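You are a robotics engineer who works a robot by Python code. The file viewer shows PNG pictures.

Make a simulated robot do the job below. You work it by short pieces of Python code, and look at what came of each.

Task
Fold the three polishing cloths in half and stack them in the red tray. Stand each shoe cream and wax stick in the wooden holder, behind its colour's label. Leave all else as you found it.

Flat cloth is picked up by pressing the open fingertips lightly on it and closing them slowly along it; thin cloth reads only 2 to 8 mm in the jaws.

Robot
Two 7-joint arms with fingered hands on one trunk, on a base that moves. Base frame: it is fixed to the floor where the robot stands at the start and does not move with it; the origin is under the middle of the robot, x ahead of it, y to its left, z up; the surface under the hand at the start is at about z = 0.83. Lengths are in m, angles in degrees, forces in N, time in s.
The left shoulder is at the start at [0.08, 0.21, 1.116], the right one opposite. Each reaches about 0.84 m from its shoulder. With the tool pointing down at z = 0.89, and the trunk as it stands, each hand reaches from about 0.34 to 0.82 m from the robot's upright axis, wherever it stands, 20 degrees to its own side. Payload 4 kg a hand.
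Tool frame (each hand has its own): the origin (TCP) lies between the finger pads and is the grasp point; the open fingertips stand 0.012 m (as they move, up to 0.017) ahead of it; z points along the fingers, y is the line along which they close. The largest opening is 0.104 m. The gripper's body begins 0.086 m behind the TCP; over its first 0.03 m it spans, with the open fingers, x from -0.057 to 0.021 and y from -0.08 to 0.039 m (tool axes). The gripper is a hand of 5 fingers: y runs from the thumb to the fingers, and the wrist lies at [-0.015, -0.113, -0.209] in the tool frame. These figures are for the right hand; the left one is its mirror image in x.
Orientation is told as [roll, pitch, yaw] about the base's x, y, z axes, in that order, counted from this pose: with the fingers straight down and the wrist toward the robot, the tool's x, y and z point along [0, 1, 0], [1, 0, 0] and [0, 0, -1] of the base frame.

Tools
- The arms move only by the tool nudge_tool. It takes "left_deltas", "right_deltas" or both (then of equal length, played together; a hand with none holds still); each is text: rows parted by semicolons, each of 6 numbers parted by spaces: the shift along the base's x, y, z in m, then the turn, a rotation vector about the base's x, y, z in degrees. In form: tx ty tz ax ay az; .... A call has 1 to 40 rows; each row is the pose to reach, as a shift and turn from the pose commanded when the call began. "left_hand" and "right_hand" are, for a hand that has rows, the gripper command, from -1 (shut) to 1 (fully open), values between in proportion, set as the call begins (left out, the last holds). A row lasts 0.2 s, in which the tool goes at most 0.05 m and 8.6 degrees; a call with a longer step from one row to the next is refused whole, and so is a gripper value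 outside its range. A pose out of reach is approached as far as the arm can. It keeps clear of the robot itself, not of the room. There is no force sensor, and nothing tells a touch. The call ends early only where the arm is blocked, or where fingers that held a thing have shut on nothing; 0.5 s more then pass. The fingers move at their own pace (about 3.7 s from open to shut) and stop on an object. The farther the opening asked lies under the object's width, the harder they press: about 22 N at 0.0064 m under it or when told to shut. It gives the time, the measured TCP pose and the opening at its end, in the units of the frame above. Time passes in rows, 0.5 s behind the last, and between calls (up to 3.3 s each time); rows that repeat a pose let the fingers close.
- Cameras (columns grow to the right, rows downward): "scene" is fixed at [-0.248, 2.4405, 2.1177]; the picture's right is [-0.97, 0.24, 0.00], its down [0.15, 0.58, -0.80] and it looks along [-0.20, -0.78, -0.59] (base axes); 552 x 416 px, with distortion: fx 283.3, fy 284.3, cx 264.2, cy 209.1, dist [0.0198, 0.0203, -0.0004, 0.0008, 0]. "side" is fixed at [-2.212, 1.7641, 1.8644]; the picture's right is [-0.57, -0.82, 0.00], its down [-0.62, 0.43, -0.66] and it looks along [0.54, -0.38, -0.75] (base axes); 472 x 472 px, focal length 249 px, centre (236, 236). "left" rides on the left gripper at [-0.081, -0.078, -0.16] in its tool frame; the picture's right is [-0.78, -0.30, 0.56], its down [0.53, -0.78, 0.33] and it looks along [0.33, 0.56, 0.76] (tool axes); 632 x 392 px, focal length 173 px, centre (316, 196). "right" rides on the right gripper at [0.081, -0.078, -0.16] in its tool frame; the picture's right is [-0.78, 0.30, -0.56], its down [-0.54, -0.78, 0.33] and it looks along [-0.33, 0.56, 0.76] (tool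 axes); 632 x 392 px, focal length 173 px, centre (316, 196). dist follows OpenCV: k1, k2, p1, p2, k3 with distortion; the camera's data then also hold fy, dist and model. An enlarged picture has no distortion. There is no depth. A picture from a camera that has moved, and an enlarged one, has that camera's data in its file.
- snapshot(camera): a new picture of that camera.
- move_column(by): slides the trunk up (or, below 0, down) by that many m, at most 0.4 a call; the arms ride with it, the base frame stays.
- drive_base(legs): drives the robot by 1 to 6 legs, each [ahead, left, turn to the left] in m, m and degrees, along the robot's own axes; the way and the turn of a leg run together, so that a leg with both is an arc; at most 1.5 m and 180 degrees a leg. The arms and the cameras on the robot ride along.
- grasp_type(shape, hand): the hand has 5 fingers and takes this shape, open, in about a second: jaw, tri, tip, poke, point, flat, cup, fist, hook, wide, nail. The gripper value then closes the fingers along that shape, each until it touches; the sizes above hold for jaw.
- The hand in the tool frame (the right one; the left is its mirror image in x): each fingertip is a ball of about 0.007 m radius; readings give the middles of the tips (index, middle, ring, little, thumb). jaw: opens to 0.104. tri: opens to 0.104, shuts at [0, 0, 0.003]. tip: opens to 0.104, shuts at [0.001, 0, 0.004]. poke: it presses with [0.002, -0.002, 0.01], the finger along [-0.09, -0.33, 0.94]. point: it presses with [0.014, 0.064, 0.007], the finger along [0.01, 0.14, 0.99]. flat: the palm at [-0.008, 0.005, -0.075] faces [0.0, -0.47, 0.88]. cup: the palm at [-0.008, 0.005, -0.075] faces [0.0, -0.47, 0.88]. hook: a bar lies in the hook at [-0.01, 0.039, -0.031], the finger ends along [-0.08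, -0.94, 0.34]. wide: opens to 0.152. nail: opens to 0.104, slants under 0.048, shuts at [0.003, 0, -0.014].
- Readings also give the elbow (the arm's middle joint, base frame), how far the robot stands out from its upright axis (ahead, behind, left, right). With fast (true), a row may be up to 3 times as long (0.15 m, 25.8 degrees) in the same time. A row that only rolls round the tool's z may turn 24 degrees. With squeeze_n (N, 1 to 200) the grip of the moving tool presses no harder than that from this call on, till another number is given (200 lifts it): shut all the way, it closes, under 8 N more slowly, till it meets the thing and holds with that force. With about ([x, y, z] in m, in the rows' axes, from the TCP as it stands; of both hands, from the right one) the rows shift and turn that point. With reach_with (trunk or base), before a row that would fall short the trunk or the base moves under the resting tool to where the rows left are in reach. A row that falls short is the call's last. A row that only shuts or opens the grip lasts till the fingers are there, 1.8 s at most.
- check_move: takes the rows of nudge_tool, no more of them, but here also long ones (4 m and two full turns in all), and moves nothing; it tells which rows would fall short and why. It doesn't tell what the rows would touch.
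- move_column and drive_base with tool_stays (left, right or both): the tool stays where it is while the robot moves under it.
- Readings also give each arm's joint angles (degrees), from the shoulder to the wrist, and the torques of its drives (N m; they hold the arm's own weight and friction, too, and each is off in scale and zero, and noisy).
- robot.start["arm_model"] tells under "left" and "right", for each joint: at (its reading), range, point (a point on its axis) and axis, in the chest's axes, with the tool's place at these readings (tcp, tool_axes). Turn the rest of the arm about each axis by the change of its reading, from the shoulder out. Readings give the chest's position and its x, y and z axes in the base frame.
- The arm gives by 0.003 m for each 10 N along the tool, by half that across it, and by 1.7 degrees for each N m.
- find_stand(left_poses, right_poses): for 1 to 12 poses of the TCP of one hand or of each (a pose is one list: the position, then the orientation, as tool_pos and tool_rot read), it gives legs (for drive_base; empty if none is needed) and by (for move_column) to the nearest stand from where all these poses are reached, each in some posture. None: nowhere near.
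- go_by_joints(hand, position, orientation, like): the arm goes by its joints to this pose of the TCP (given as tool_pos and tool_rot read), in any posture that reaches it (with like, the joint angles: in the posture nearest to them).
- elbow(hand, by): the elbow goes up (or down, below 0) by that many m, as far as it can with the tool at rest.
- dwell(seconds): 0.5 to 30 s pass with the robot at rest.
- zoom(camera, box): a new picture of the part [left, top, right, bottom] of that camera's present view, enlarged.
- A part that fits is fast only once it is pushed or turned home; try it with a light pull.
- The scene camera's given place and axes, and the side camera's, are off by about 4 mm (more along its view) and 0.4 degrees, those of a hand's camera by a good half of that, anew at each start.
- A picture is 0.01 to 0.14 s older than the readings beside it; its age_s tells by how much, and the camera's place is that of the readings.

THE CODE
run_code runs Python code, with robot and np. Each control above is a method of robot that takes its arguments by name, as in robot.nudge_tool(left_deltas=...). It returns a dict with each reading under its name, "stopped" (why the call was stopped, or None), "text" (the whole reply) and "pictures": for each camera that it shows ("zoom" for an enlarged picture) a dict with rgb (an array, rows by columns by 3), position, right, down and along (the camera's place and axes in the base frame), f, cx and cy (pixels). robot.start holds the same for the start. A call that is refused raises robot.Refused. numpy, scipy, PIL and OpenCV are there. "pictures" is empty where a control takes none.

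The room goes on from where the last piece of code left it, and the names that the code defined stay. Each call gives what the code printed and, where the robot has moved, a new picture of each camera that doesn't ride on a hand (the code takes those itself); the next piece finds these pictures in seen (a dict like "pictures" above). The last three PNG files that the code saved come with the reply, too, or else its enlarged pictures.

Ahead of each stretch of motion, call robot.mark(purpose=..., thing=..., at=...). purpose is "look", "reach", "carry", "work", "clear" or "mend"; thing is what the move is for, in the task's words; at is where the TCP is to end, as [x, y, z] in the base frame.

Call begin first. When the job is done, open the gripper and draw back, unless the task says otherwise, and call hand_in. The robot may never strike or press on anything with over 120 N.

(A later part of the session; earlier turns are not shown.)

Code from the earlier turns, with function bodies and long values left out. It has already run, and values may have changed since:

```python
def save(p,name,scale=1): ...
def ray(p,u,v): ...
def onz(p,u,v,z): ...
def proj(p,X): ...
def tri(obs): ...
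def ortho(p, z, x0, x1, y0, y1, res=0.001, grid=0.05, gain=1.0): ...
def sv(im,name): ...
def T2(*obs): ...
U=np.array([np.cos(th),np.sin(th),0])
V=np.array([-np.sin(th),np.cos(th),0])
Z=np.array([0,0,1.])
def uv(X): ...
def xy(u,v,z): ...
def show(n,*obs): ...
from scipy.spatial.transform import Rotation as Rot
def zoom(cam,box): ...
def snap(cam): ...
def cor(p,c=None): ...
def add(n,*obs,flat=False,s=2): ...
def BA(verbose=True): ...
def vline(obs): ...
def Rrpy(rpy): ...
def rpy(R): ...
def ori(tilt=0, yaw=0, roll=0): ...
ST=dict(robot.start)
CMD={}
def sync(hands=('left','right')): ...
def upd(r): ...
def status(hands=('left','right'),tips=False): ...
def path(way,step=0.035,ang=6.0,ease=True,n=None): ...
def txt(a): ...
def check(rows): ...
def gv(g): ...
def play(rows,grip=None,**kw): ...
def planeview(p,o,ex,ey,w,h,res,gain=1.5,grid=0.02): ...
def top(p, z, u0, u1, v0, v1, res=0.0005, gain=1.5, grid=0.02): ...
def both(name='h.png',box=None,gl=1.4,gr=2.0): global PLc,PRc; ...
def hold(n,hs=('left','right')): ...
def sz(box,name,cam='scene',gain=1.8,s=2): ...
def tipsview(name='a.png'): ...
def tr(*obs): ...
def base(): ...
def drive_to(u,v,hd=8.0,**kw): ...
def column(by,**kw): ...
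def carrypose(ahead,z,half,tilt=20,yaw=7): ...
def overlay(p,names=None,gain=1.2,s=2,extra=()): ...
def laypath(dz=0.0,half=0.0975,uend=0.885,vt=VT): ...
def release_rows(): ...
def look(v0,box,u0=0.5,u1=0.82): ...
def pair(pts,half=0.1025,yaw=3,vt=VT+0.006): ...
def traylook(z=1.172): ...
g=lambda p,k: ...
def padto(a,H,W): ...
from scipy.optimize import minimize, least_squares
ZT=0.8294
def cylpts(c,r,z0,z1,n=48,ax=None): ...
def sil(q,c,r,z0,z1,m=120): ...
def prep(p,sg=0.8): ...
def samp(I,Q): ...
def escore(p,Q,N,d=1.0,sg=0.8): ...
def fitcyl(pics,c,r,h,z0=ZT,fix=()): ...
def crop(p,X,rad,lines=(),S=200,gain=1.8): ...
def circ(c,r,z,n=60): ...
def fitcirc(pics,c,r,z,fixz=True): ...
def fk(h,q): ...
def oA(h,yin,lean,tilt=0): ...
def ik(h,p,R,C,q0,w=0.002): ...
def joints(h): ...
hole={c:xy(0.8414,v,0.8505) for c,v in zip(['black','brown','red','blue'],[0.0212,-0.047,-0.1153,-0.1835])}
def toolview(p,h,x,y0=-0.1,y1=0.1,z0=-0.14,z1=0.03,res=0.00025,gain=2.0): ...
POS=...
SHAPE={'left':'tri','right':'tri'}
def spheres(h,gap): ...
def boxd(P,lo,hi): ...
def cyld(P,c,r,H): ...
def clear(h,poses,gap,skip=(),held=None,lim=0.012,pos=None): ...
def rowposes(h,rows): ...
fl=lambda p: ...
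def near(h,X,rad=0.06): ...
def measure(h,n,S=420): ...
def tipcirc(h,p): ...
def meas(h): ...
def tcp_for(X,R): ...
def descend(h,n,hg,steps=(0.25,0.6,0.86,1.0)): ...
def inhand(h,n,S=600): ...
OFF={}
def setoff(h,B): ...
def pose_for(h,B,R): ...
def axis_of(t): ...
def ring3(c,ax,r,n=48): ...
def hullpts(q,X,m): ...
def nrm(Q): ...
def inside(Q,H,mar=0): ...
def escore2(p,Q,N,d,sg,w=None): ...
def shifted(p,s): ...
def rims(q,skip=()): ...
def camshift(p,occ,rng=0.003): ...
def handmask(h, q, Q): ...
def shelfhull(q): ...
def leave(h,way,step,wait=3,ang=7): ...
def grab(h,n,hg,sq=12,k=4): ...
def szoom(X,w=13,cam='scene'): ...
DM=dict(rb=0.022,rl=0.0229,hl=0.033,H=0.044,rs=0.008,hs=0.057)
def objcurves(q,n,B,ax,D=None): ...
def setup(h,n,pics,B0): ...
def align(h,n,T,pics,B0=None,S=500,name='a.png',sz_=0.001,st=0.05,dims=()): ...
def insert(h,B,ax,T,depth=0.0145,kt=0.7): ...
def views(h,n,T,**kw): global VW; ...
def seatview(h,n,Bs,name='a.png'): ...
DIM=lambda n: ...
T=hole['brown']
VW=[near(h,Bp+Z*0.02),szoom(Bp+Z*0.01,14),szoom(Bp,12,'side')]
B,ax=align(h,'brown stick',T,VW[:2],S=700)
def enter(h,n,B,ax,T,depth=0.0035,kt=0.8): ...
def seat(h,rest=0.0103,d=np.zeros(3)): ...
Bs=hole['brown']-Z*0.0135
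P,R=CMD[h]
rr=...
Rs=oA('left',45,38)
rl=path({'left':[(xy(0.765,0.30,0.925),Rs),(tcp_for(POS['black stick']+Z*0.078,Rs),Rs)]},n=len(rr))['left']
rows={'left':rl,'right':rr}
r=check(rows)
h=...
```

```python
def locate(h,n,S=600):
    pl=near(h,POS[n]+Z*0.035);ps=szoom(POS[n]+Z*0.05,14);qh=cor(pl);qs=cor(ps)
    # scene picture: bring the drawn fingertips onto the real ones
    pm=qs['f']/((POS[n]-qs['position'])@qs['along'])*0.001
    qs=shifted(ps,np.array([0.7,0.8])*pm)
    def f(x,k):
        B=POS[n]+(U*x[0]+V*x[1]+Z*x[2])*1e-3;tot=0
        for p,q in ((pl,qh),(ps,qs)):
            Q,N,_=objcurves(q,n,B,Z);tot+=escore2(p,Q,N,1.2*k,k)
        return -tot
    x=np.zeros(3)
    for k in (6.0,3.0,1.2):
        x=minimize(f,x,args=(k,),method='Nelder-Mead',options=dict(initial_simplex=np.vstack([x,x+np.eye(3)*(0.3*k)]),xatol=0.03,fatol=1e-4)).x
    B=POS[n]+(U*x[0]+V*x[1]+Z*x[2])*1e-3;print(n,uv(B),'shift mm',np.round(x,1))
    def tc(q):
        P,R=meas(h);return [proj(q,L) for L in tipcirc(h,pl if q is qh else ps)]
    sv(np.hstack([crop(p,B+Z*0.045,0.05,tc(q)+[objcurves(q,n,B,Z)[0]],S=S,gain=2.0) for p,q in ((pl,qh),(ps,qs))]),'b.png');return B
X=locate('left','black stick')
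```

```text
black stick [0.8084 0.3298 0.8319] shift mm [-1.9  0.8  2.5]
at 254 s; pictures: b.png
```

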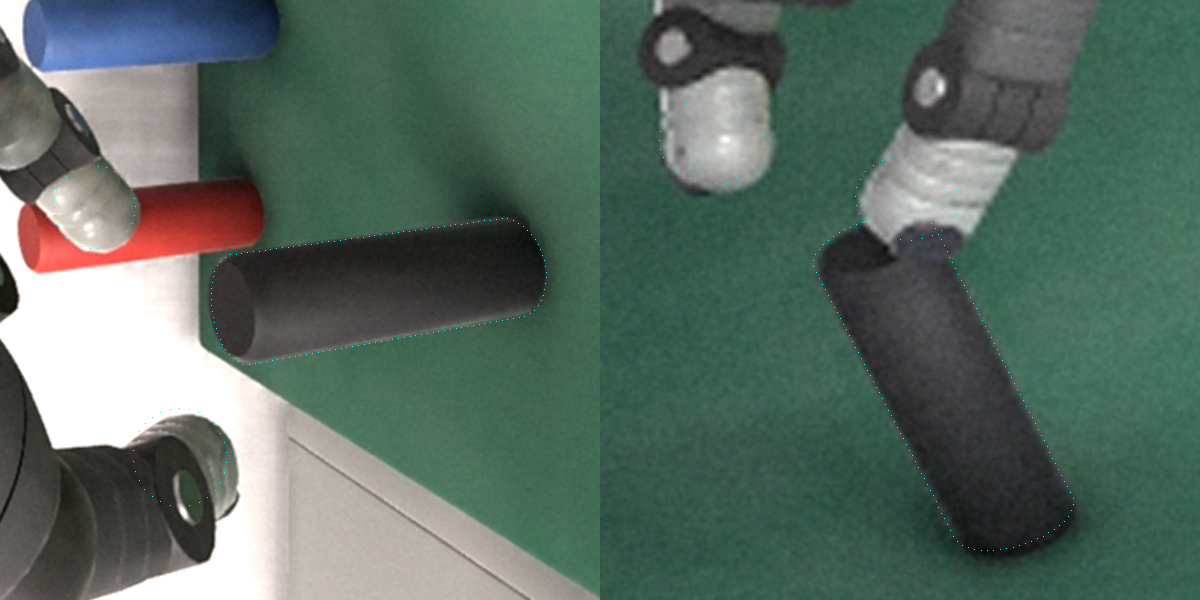

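```python
h='left';n='black stick';POS[n]=X;G=np.array([0,-0.001,0.0035])
grab(h,n,0.0455,sq=8,k=4);B=POS[n]
def heldview(h,n,B):
    p=inhand(h,n);ps=szoom(B+Z*0.04,14)
    sv(np.hstack([crop(x,B+Z*0.035,0.05,tipcirc(h,x)+[objcurves(cor(x),n,B,Z)[0]],S=600,gain=2.0) for x in (p,ps)]),'a.png')
heldview(h,n,B)
T=hole['black']+U*0.0005-V*0.001+Z*0.001
way={h:[pose_for(h,B+Z*0.016,oA(h,45,38)),pose_for(h,xy(0.806,0.29,ZT+0.036),oA(h,47,38)),pose_for(h,xy(0.812,0.15,ZT+0.044),oA(h,56,38)),pose_for(h,xy(0.833,0.04,ZT+0.043),oA(h,64,38)),pose_for(h,T+Z*0.014,oA(h,66,38)),pose_for(h,T+Z*0.005,oA(h,66,38))]}
rows=path(way,step=[0.014,0.032,0.047,0.044,0.022,0.012],ang=7);print(len(rows[h]));r=check(rows)
print(clear(h,rowposes(h,rows),0.016,held=(n,OFF[h]),lim=0.025))
print('seated, open:',clear(h,[pose_for(h,T-Z*0.0135,oA(h,66,38))],0.032,skip=[n],lim=0.025))
```

```text
descent: thumb-black stick 5.2@2; index-black stick 8.0@1
t 257.2 stopped None base [0.1892, 0.0402, 8.1] uv [0.193  0.0135] chest z 1.1722 out [0.64, 0.27, 0.43, 0.44]
  left uvz [0.8072 0.3279 0.8805] cmd [0.8069 0.3264 0.881 ] rot [37.9, -0.2, -36.9] gap 0.0132 elbow [0.3723 0.3859 0.936 ] q [52.3, 40.1, -56.4, 89.5, 30.8, -59.4, -47.3]
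    tips [[-0.0004, 0.0115, 0.0044], [0.0088, -0.0026, -0.0572], [0.024, -0.0055, -0.0642], [0.0372, -0.0062, -0.069], [0.0002, -0.0156, 0.0035]]
    tip low z [0.8698 0.924  0.9389 0.9508 0.8708] tq [-0.02, 9.16, 2.76, 4.2, -0.1, 0.78, 0.05]
12
every row is in reach
left fingertips at the last pose, as now bent (base frame): [[0.837, 0.127, 0.901], [0.804, 0.124, 0.955], [0.809, 0.131, 0.97], [0.815, 0.135, 0.982], [0.823, 0.151, 0.902]]
held-holder 6.0@11; held-table 9.6@0; held-black cream 18.2@10; index-black cream 25.0@11; index-brown stick 25.0@11
seated, open: index-brown stick 9.1@0; index-black cream 18.4@0; middle-brown stick 21.7@0
at 257 s; pictures: scene, side, a.png
```

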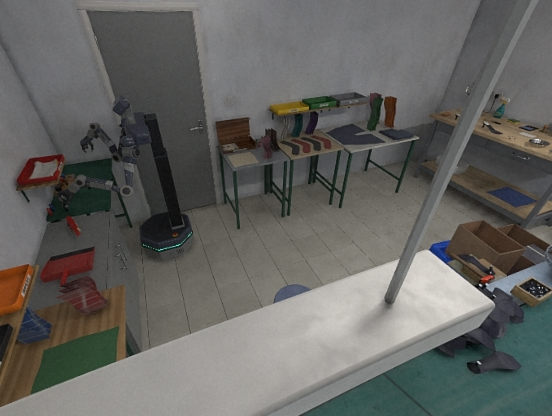

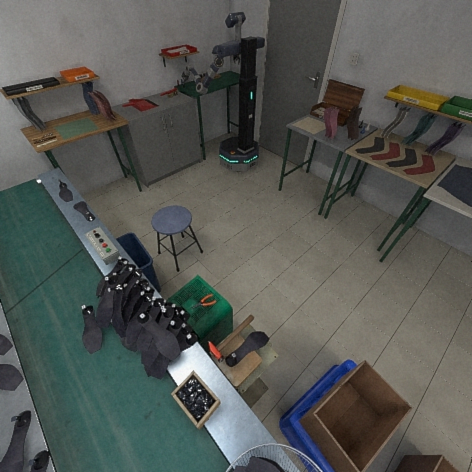

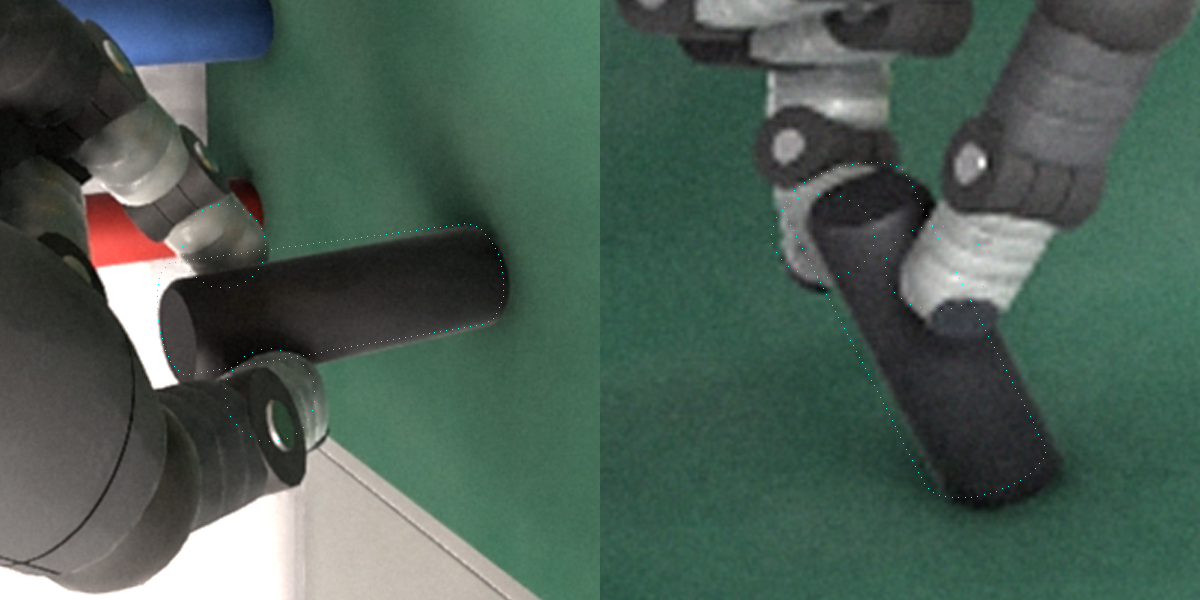

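```python
robot.mark(purpose='carry',thing='black wax stick',at=fl(pose_for(h,hole['black']-Z*0.0135,oA(h,66,38))[0]))
play(rows);status([h],True)
def sviews(h,n,T,extra=False):
    global VW
    P,R=meas(h);Bp=P+R@OFF[h];print('bottom predicted',uv(Bp))
    VW=[near(h,Bp+Z*0.02),szoom(Bp+Z*0.01,14)]+([szoom(Bp,12,'side')] if extra else [])
    return align(h,n,T,VW,S=500 if extra else 700,sz_=0.002,st=0.1)
T=hole['black'];B,ax=sviews(h,n,T)
```

```text
t 260.0 stopped None base [0.1892, 0.0402, 8.0] uv [0.193  0.0135] chest z 1.1713 out [0.67, 0.27, 0.35, 0.45]
  left uvz [0.8405 0.0191 0.9042] cmd [0.84   0.0187 0.9051] rot [37.9, -0.3, -58.0] gap 0.0132 elbow [0.4998 0.2943 0.9841] q [11.7, 53.5, -57.8, 76.0, 26.7, -57.5, -29.4]
    tips [[-0.0004, 0.0115, 0.0044], [0.009, -0.0018, -0.0581], [0.0251, -0.005, -0.0668], [0.0374, -0.0066, -0.0696], [0.0002, -0.0156, 0.0035]]
    tip low z [0.8935 0.9486 0.9653 0.9751 0.8945] tq [0.61, 11.28, 3.44, 3.83, -0.31, 0.78, 0.05]
bottom predicted [0.8424 0.0204 0.8556]
left shift mm [-0.77  0.34]; scene shift mm [ 1.37 -0.1 ]; 
fit mm [-0.76  0.58 -1.15] tilt deg (top toward u, v) [0.8 2.2] bottom - hole mm [ 0.3 -0.2  3.9] {}
at 260 s; pictures: scene, side, a.png
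```

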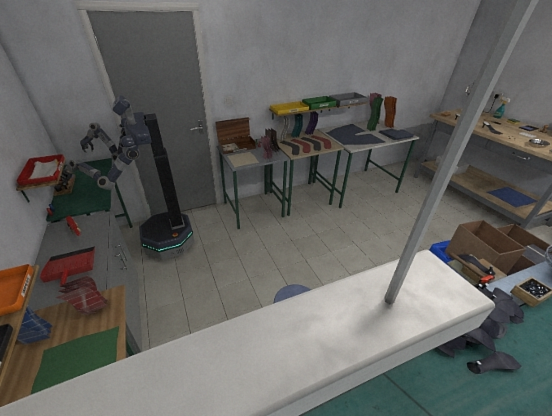

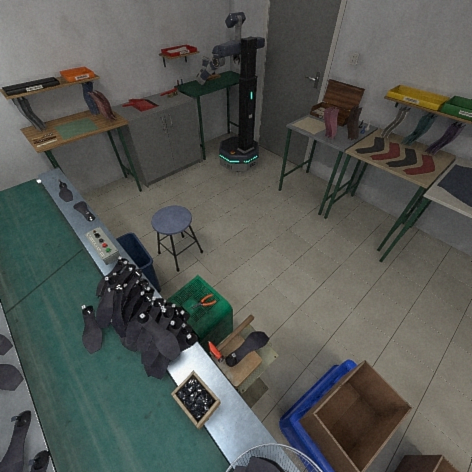

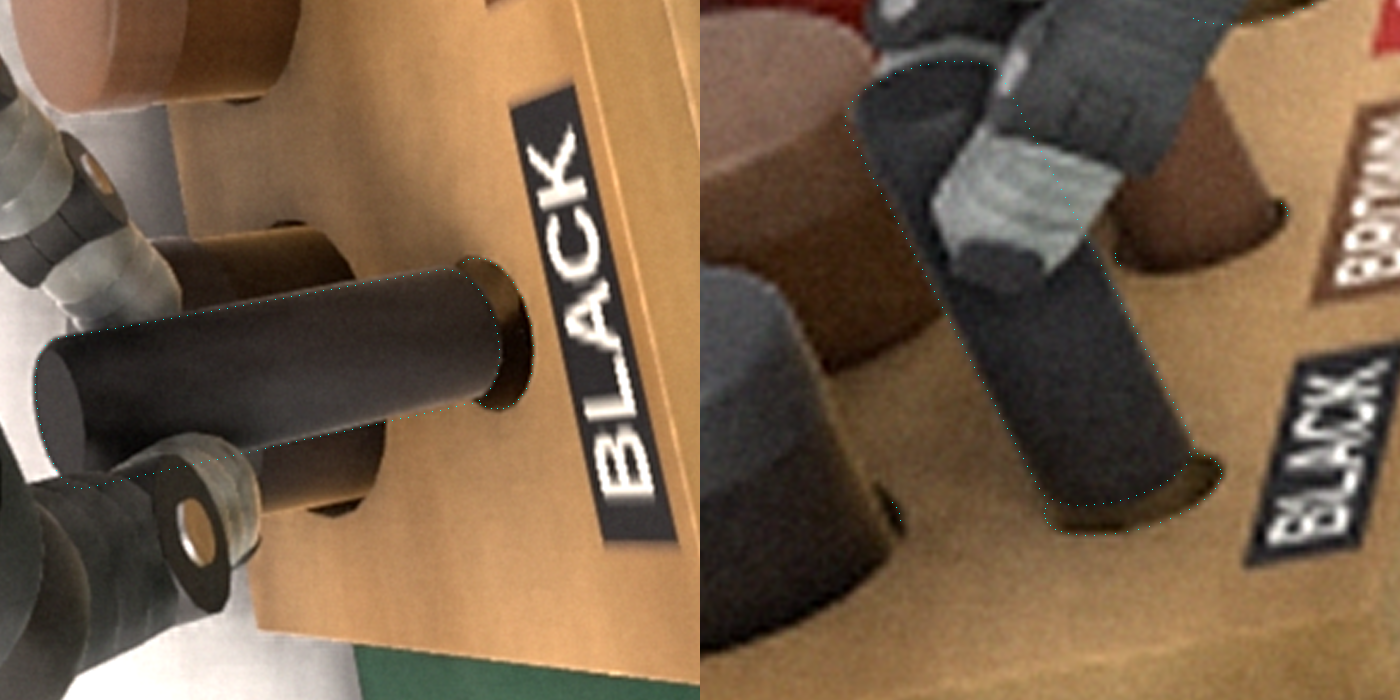

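```python
e=insert(h,B,ax,T,depth=0.0135,kt=0)
Bs=T-Z*0.0135;seatview(h,n,Bs);POS[n]=Bs
P,R=CMD[h]
for yin in (55,62,70):
    Rs=oA(h,yin,38);print(yin,clear(h,[(tcp_for(POS['blue stick']+Z*z,Rs),Rs) for z in (0.075,0.06,0.047)],0.032,lim=0.025))
for yin in (65,72,80):
    Rs=oA(h,yin,38);print('red',yin,clear(h,[(tcp_for(POS['red stick']+Z*z,Rs),Rs) for z in (0.075,0.06,0.047)],0.032,skip=['blue stick'],lim=0.025))
for yin in (65,72,80):
    Rs=oA(h,yin,44);print('red 44',yin,clear(h,[(tcp_for(POS['red stick']+Z*z,Rs),Rs) for z in (0.075,0.06,0.047)],0.032,skip=['blue stick'],lim=0.025))
```

```text
lag mm [0.2 0.2 1.2] gap 0.0132
55 little-wall 5.0@0; thumb-blue stick 6.0@2; index-blue stick 8.1@2; ring-wall 10.1@0; wrist-shelf 16.7@0; index-wall 17.8@0; middle-blue stick 19.4@2; thumb-red stick 19.9@2; middle-wall 20.0@0
62 thumb-blue stick 6.0@2; little-wall 7.6@0; index-blue stick 8.1@2; ring-wall 13.8@0; wrist-shelf 16.7@0; thumb-red stick 17.3@2; middle-blue stick 19.4@2; index-wall 20.4@0; middle-wall 24.8@0
70 thumb-blue stick 6.0@2; index-blue stick 8.1@2; little-wall 10.9@0; thumb-red stick 14.6@2; wrist-shelf 16.7@0; ring-wall 18.3@0; middle-blue stick 19.4@2; index-wall 23.6@0
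red 65 little-wall 1.8@0; thumb-red stick 6.0@2; index-red stick 8.1@2; ring-wall 8.5@0; index-wall 14.6@0; wrist-arm of bracket 16.4@0; wrist-shelf 16.7@0; middle-red stick 19.4@2; middle-wall 19.8@0
red 72 little-wall 4.8@0; thumb-red stick 6.0@2; wrist-arm of bracket 7.3@0; index-red stick 8.1@2; ring-wall 12.5@0; wrist-shelf 16.7@0; index-wall 17.4@0; middle-red stick 19.4@2; middle-wall 24.7@0
red 80 wrist-arm of bracket 3.7@0; thumb-red stick 6.0@2; index-red stick 8.1@2; little-wall 8.5@0; wrist-shelf 16.7@0; ring-wall 17.2@0; middle-red stick 19.4@2; index-wall 20.7@0
red 44 65 thumb-red stick 6.0@2; index-red stick 8.1@2; little-wall 8.3@0; ring-wall 13.5@0; index-wall 14.5@0; middle-red stick 19.1@2; middle-wall 23.2@0
red 44 72 thumb-red stick 6.0@2; index-red stick 8.1@2; little-wall 11.6@0; index-wall 17.3@0; ring-wall 17.7@0; middle-red stick 19.1@2; wrist-arm of bracket 22.2@0
red 44 80 thumb-red stick 6.0@2; index-red stick 8.1@2; little-wall 15.5@0; wrist-arm of bracket 17.1@0; middle-red stick 19.1@2; index-wall 20.6@0; ring-wall 22.6@0
at 261 s; pictures: scene, side, a.png
```

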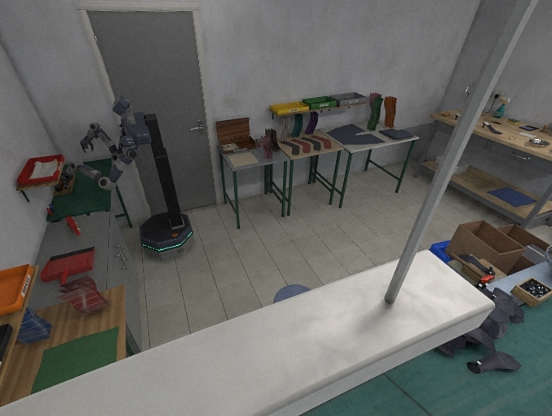

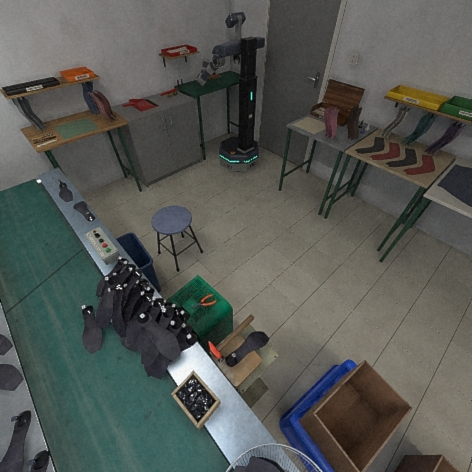

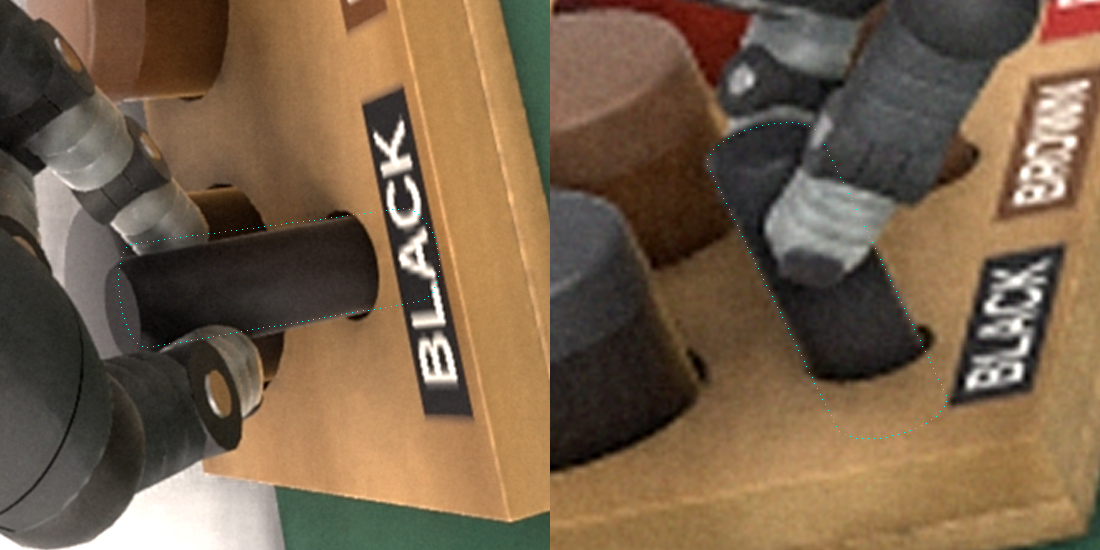

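```python
G=np.array([0,-0.0028,0.0035]);n='blue stick';Rs=oA(h,68,43)
POS['blue stick']=xy(0.8985,0.2908,ZT+0.002);POS['red stick']=xy(0.9055,0.3395,ZT+0.002)
rows=leave(h,[(P+Z*0.028-U*0.003,R),(xy(0.835,0.12,0.915),oA(h,66,41)),(xy(0.865,0.245,0.913),Rs),(tcp_for(POS[n]+Z*0.074,Rs),Rs)],[0.018,0.045,0.045,0.025])
print(len(rows[h]),clear(h,rowposes(h,rows),0.032,lim=0.03));r=check(rows)
```

```text
15 thumb-black stick 5.6@0; index-black stick 8.5@0; index-brown stick 9.9@0; thumb-blue stick 13.7@14; little-wall 15.9@14; index-blue stick 16.1@14; index-black cream 18.6@0; middle-black stick 20.4@0; ring-wall 21.8@14; thumb-red stick 22.3@14; middle-brown stick 22.7@0; index-wall 23.0@14; wrist-shelf 24.5@12; index-holder 26.6@0; thumb-holder 27.6@0; index-brown cream 29.8@0
every row is in reach
left fingertips at the last pose, as now bent (base frame): [[0.857, 0.401, 0.904], [0.819, 0.396, 0.956], [0.824, 0.401, 0.973], [0.828, 0.405, 0.984], [0.843, 0.425, 0.905]]
at 261 s; pictures: scene, side
```

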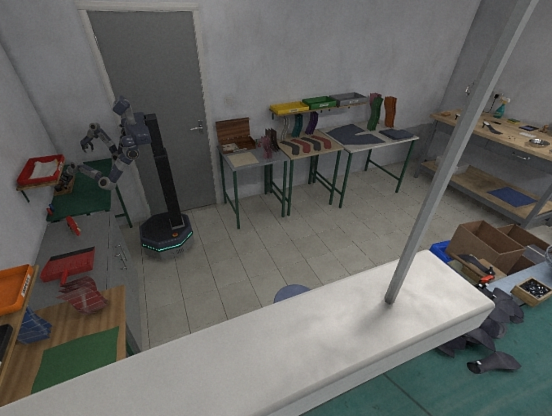

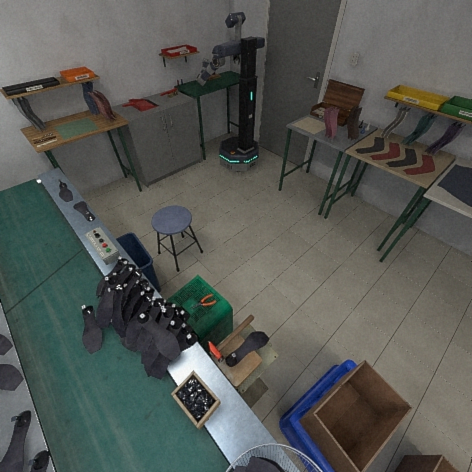

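```python
robot.mark(purpose='reach',thing='blue wax stick',at=fl(POS[n]+Z*0.048))
play(rows,{h:0.032});status([h],True)
X=locate(h,n);sz([30,150,100,215],'a.png');
```

```text
t 265.7 stopped None base [0.1892, 0.0402, 8.1] uv [0.193  0.0135] chest z 1.1723 out [0.73, 0.27, 0.45, 0.44]
  left uvz [0.8979 0.2885 0.9076] cmd [0.8973 0.2873 0.908 ] rot [43.0, -0.2, -59.9] gap 0.0303 elbow [0.445 0.4   0.994] q [40.7, 55.7, -54.0, 65.9, 61.7, -50.6, -79.5]
    tips [[0.0005, 0.0228, 0.0042], [0.0075, -0.0033, -0.0479], [0.0256, -0.0073, -0.0561], [0.0377, -0.0077, -0.0621], [0.0006, -0.0231, 0.0026]]
    tip low z [0.8979 0.9407 0.9591 0.9717 0.899 ] tq [0.35, 12.33, 3.74, 3.72, 0.13, 0.74, 0.01]
blue stick [0.8971 0.291  0.8326] shift mm [-1.4  0.2  1.2]
at 266 s; pictures: scene, side, b.png, a.png
```

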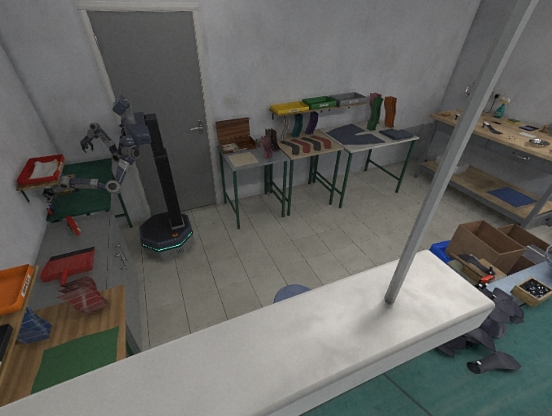

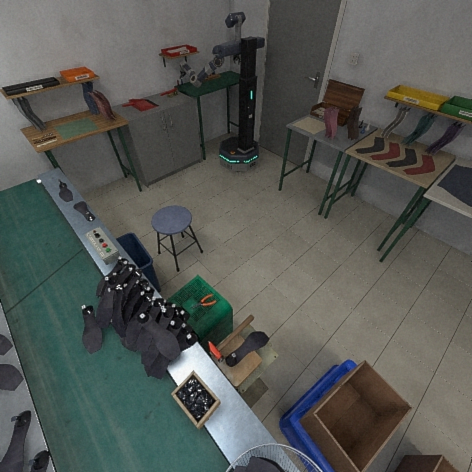

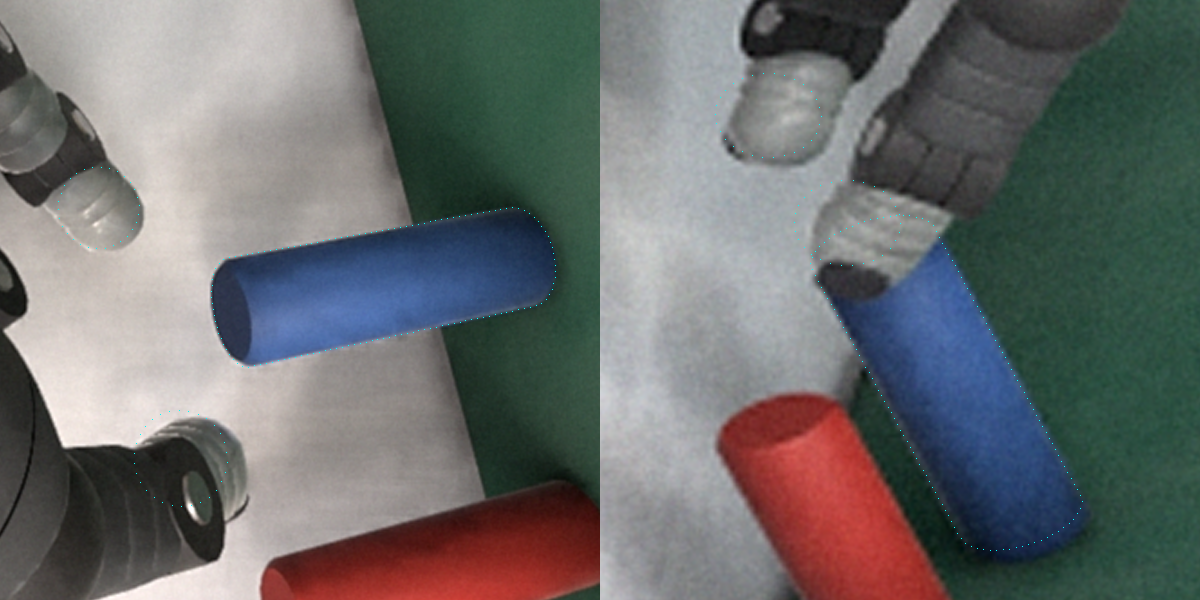

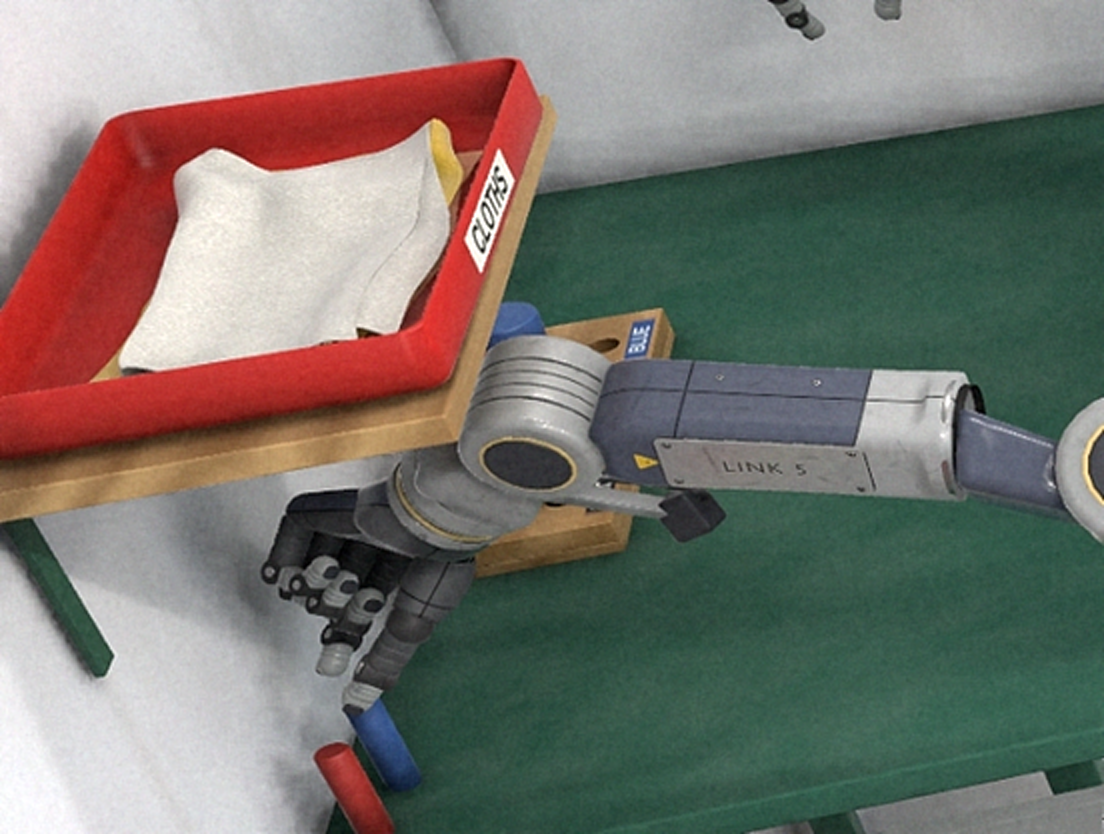

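```python
POS[n]=X;G=np.array([0,-0.0024,0.0035])
grab(h,n,0.0455,sq=8,k=4);B=POS[n];heldview(h,n,B)
T=hole['blue']+U*0.0005-V*0.0008+Z*0.002
way={h:[pose_for(h,B+Z*0.014-U*0.002,oA(h,68,43)),pose_for(h,xy(0.86,0.25,ZT+0.032),oA(h,68,43)),pose_for(h,xy(0.803,0.10,ZT+0.046),oA(h,68,43)),pose_for(h,xy(0.798,-0.07,ZT+0.052),oA(h,68,43)),pose_for(h,xy(0.828,-0.168,ZT+0.046),oA(h,68,43)),pose_for(h,T+Z*0.014,oA(h,68,43)),pose_for(h,T+Z*0.005,oA(h,68,43))]}
rows=path(way,step=[0.014,0.032,0.048,0.048,0.044,0.022,0.012],ang=7);print(len(rows[h]));r=check(rows)
print(clear(h,rowposes(h,rows),0.016,held=(n,OFF[h]),lim=0.03))
print('seated, open:',clear(h,[pose_for(h,T-Z*0.0135,oA(h,68,43))],0.032,skip=[n],lim=0.025))
```

```text
descent: thumb-blue stick 2.9@2; index-blue stick 9.6@1
t 268.9 stopped None base [0.1892, 0.0402, 8.1] uv [0.193  0.0135] chest z 1.172 out [0.72, 0.27, 0.45, 0.44]
  left uvz [0.8955 0.2881 0.8803] cmd [0.8952 0.2866 0.8811] rot [43.0, -0.2, -59.8] gap 0.0135 elbow [0.4375 0.397  0.984 ] q [41.2, 53.4, -55.7, 64.6, 62.2, -47.4, -81.6]
    tips [[-0.0014, 0.0123, 0.0039], [0.0075, -0.0042, -0.0571], [0.0244, -0.0058, -0.065], [0.0368, -0.0065, -0.0701], [-0.0003, -0.0153, 0.0024]]
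    tip low z [0.8695 0.9202 0.9375 0.9496 0.8713] tq [0.24, 11.82, 3.38, 3.59, 0.14, 0.68, 0.06]
17
every row is in reach
left fingertips at the last pose, as now bent (base frame): [[0.866, -0.077, 0.901], [0.828, -0.081, 0.952], [0.834, -0.075, 0.969], [0.838, -0.073, 0.981], [0.853, -0.054, 0.903]]
held-holder 7.0@16; held-table 10.7@0; held-blue cream 18.1@15; little-wall 18.3@0; thumb-red stick 22.7@0; ring-wall 24.2@0; index-blue cream 25.3@16; held-brown stick 27.1@10; held-black stick 27.2@8; index-wall 28.5@0
seated, open: index-blue cream 19.3@0
at 269 s; pictures: scene, side, a.png
```

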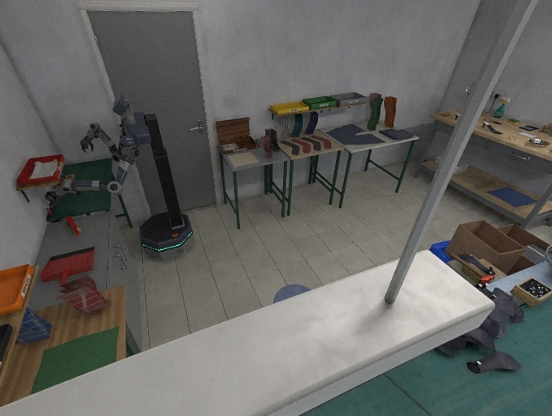

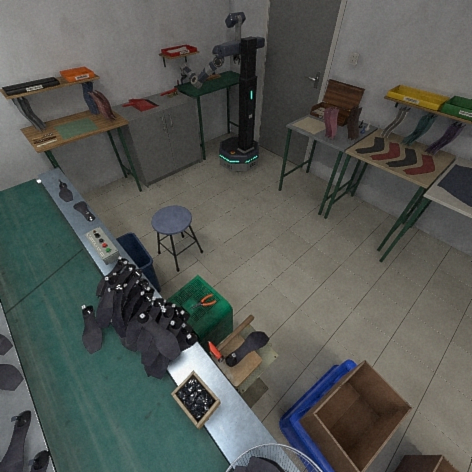

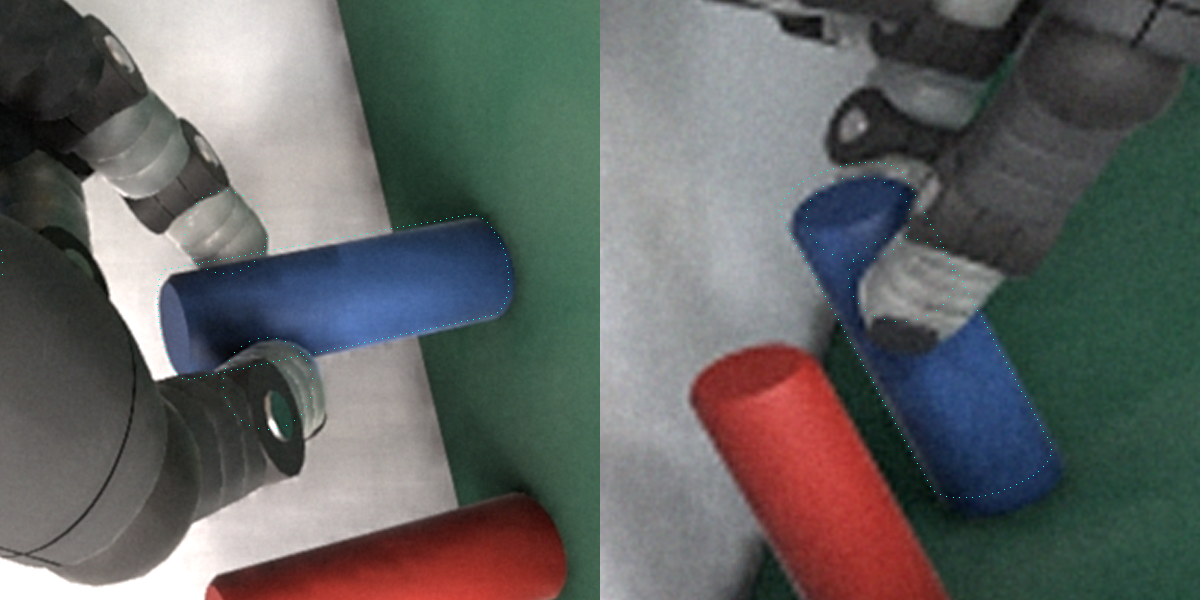

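```python
robot.mark(purpose='carry',thing='blue wax stick',at=fl(pose_for(h,hole['blue']-Z*0.0135,oA(h,68,43))[0]))
play(rows);status([h],True)
T=hole['blue'];B,ax=sviews(h,n,T)
```

```text
t 273.4 stopped None base [0.1892, 0.0402, 8.1] uv [0.193  0.0135] chest z 1.1715 out [0.66, 0.27, 0.29, 0.45]
  left uvz [ 0.8409 -0.1856  0.9051] cmd [ 0.8404 -0.1873  0.9052] rot [42.7, -0.1, -60.0] gap 0.0135 elbow [0.5266 0.133  1.041 ] q [-24.6, 66.5, -55.1, 41.8, 14.4, -48.7, -12.8]
    tips [[-0.0014, 0.0123, 0.0039], [0.0076, -0.0026, -0.0579], [0.0245, -0.0041, -0.0659], [0.0372, -0.0053, -0.07], [-0.0003, -0.0153, 0.0024]]
    tip low z [0.8943 0.9458 0.9631 0.9748 0.8961] tq [0.18, 14.76, 2.52, 3.38, -0.48, 0.58, 0.05]
bottom predicted [ 0.8423 -0.1828  0.8574]
left shift mm [-0.32  0.56]; scene shift mm [1.56 0.24]; 
fit mm [ 1.31  0.2  -1.56] tilt deg (top toward u, v) [0.6 0. ] bottom - hole mm [2.2 0.9 5.4] {}
at 273 s; pictures: scene, side, a.png
```

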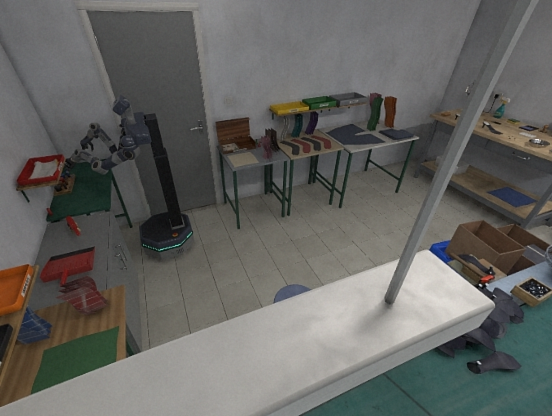

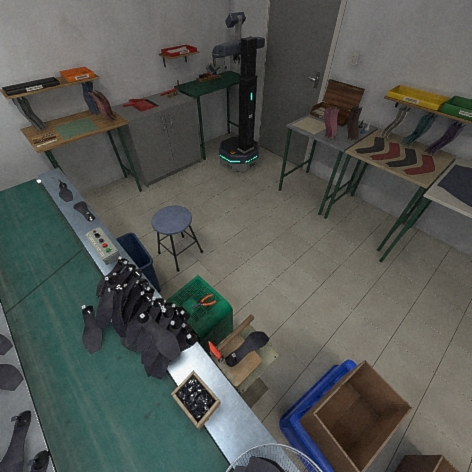

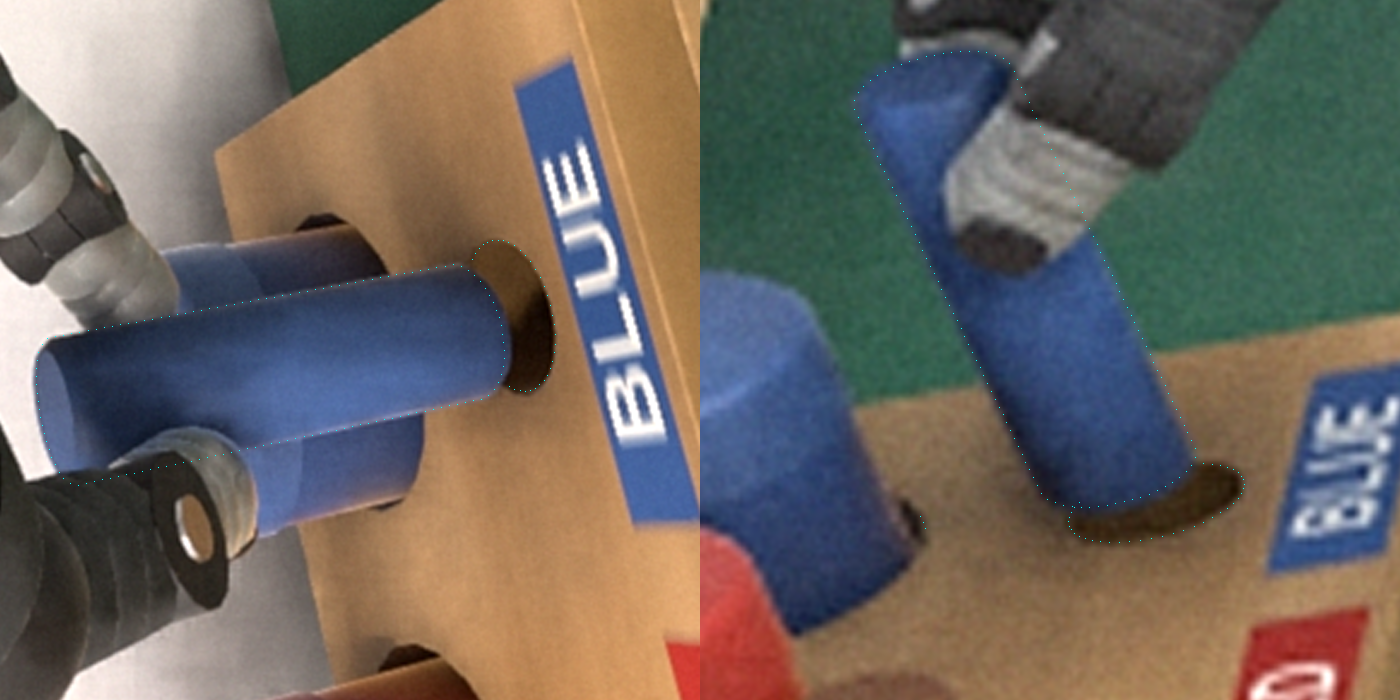

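```python
DM.update(hs=0.058)
e=enter(h,n,B-Z*0.0005,ax,T,kt=0)
```

```text
lag mm [-0.  -1.1 -0.3] gap 0.0129
at 275 s; pictures: scene, side, a.png
```

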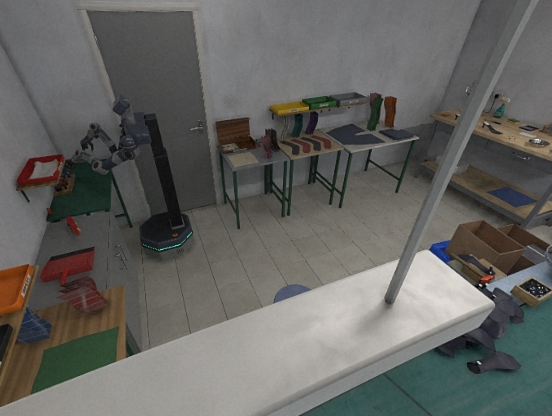

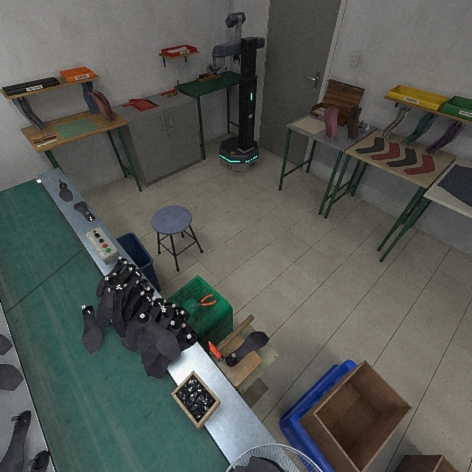

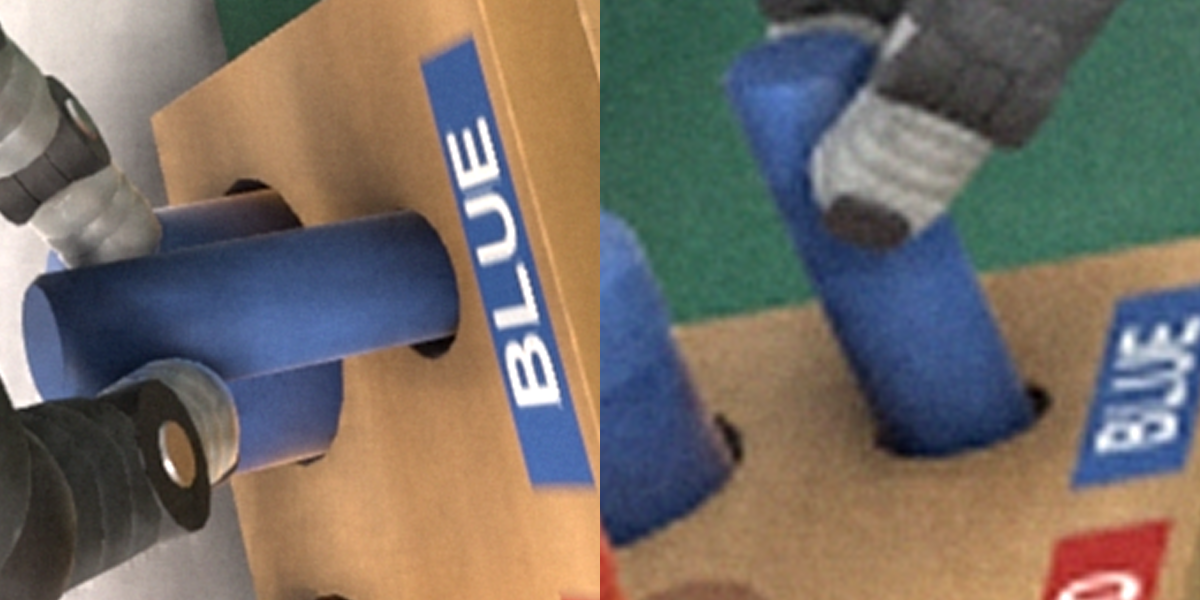

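```python
e=seat(h,rest=0.0098,d=V*0.0009)
Bs=T-Z*0.0135;seatview(h,n,Bs);POS[n]=Bs
P,R=CMD[h];n='red stick';Rs=oA(h,74,44);POS[n]=xy(0.9042,0.3398,ZT+0.003)
rows=leave(h,[(P+Z*0.028-U*0.004,R),(xy(0.805,-0.08,0.925),oA(h,69,43)),(xy(0.81,0.12,0.92),oA(h,71,44)),(xy(0.872,0.30,0.913),Rs),(tcp_for(POS[n]+Z*0.073,Rs),Rs)],[0.018,0.046,0.048,0.047,0.025])
print(len(rows[h]),clear(h,rowposes(h,rows),0.032,lim=0.03));r=check(rows)
```

```text
seat lag mm [0.1 0.7 0.9] gap 0.0129
22 thumb-blue stick 4.8@3; index-blue stick 9.7@0; thumb-red stick 13.1@21; little-wall 14.5@21; index-red stick 15.1@21; wrist-arm of bracket 19.5@21; index-wall 20.0@21; ring-wall 20.8@21; middle-blue stick 20.9@0; index-blue cream 21.2@0; wrist-shelf 25.2@18; index-holder 26.0@0; index-black stick 26.7@11; index-brown stick 27.0@9; thumb-holder 27.0@0
every row is in reach
left fingertips at the last pose, as now bent (base frame): [[0.854, 0.45, 0.904], [0.815, 0.448, 0.955], [0.821, 0.453, 0.972], [0.825, 0.456, 0.984], [0.842, 0.474, 0.905]]
at 276 s; pictures: scene, side, a.png
```

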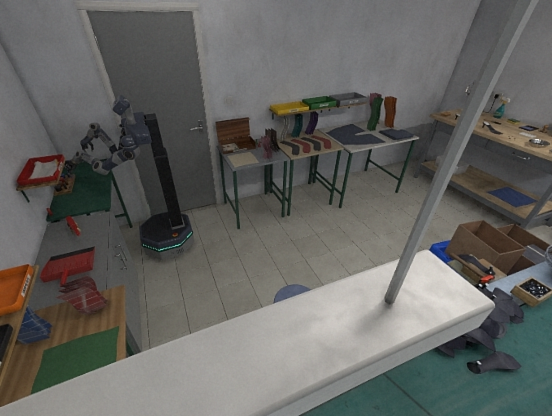

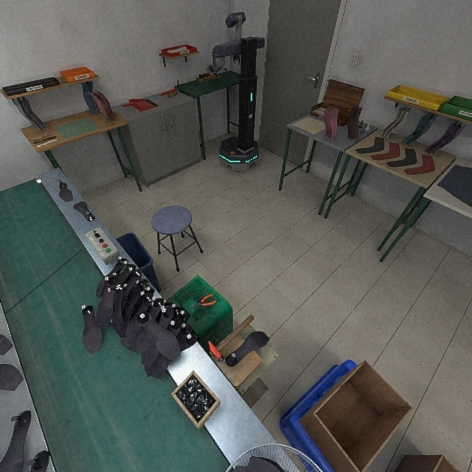

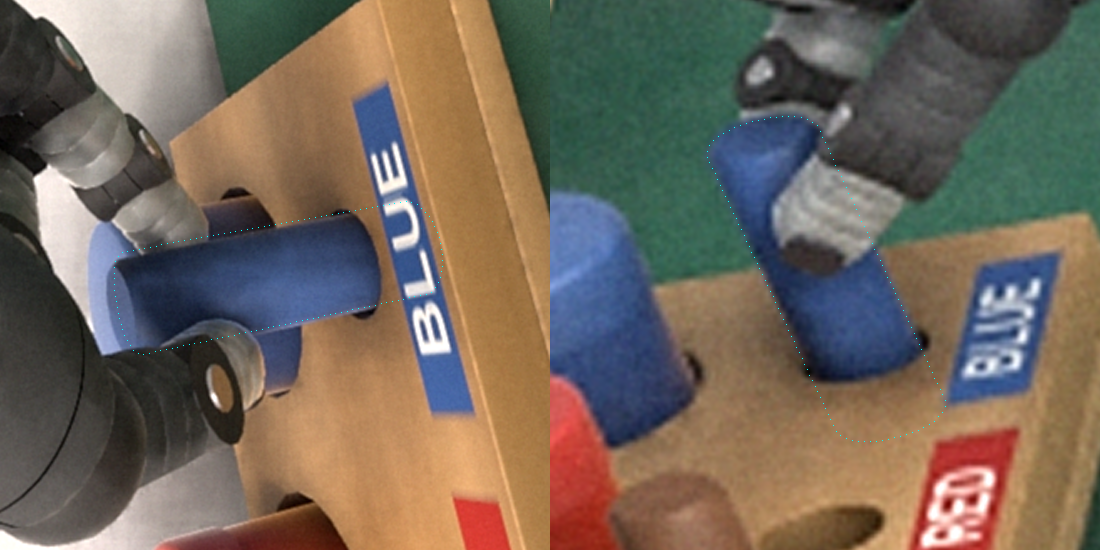

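```python
robot.mark(purpose='reach',thing='red wax stick',at=fl(POS[n]+Z*0.048))
play(rows,{h:0.033});status([h],True)
X=locate(h,n);sz([30,150,100,215],'a.png');
```

```text
t 282.6 stopped None base [0.1892, 0.0402, 8.1] uv [0.193  0.0135] chest z 1.1716 out [0.73, 0.27, 0.46, 0.44]
  left uvz [0.903  0.3373 0.907 ] cmd [0.9025 0.3368 0.9079] rot [43.9, -0.3, -66.0] gap 0.0312 elbow [0.4458 0.413  1.007 ] q [43.0, 59.1, -51.3, 56.2, 76.8, -54.3, -100.2]
    tips [[-0.0011, 0.0226, 0.0055], [0.0096, -0.0038, -0.0487], [0.0251, -0.0069, -0.0561], [0.036, -0.0083, -0.0616], [-0.0007, -0.0252, 0.0033]]
    tip low z [0.8954 0.9417 0.9578 0.9693 0.897 ] tq [0.38, 12.56, 3.17, 3.77, 0.31, 0.6, 0.1]
red stick [0.9038 0.3398 0.8319] shift mm [-0.4  0.  -0.5]
at 283 s; pictures: scene, side, b.png, a.png
```

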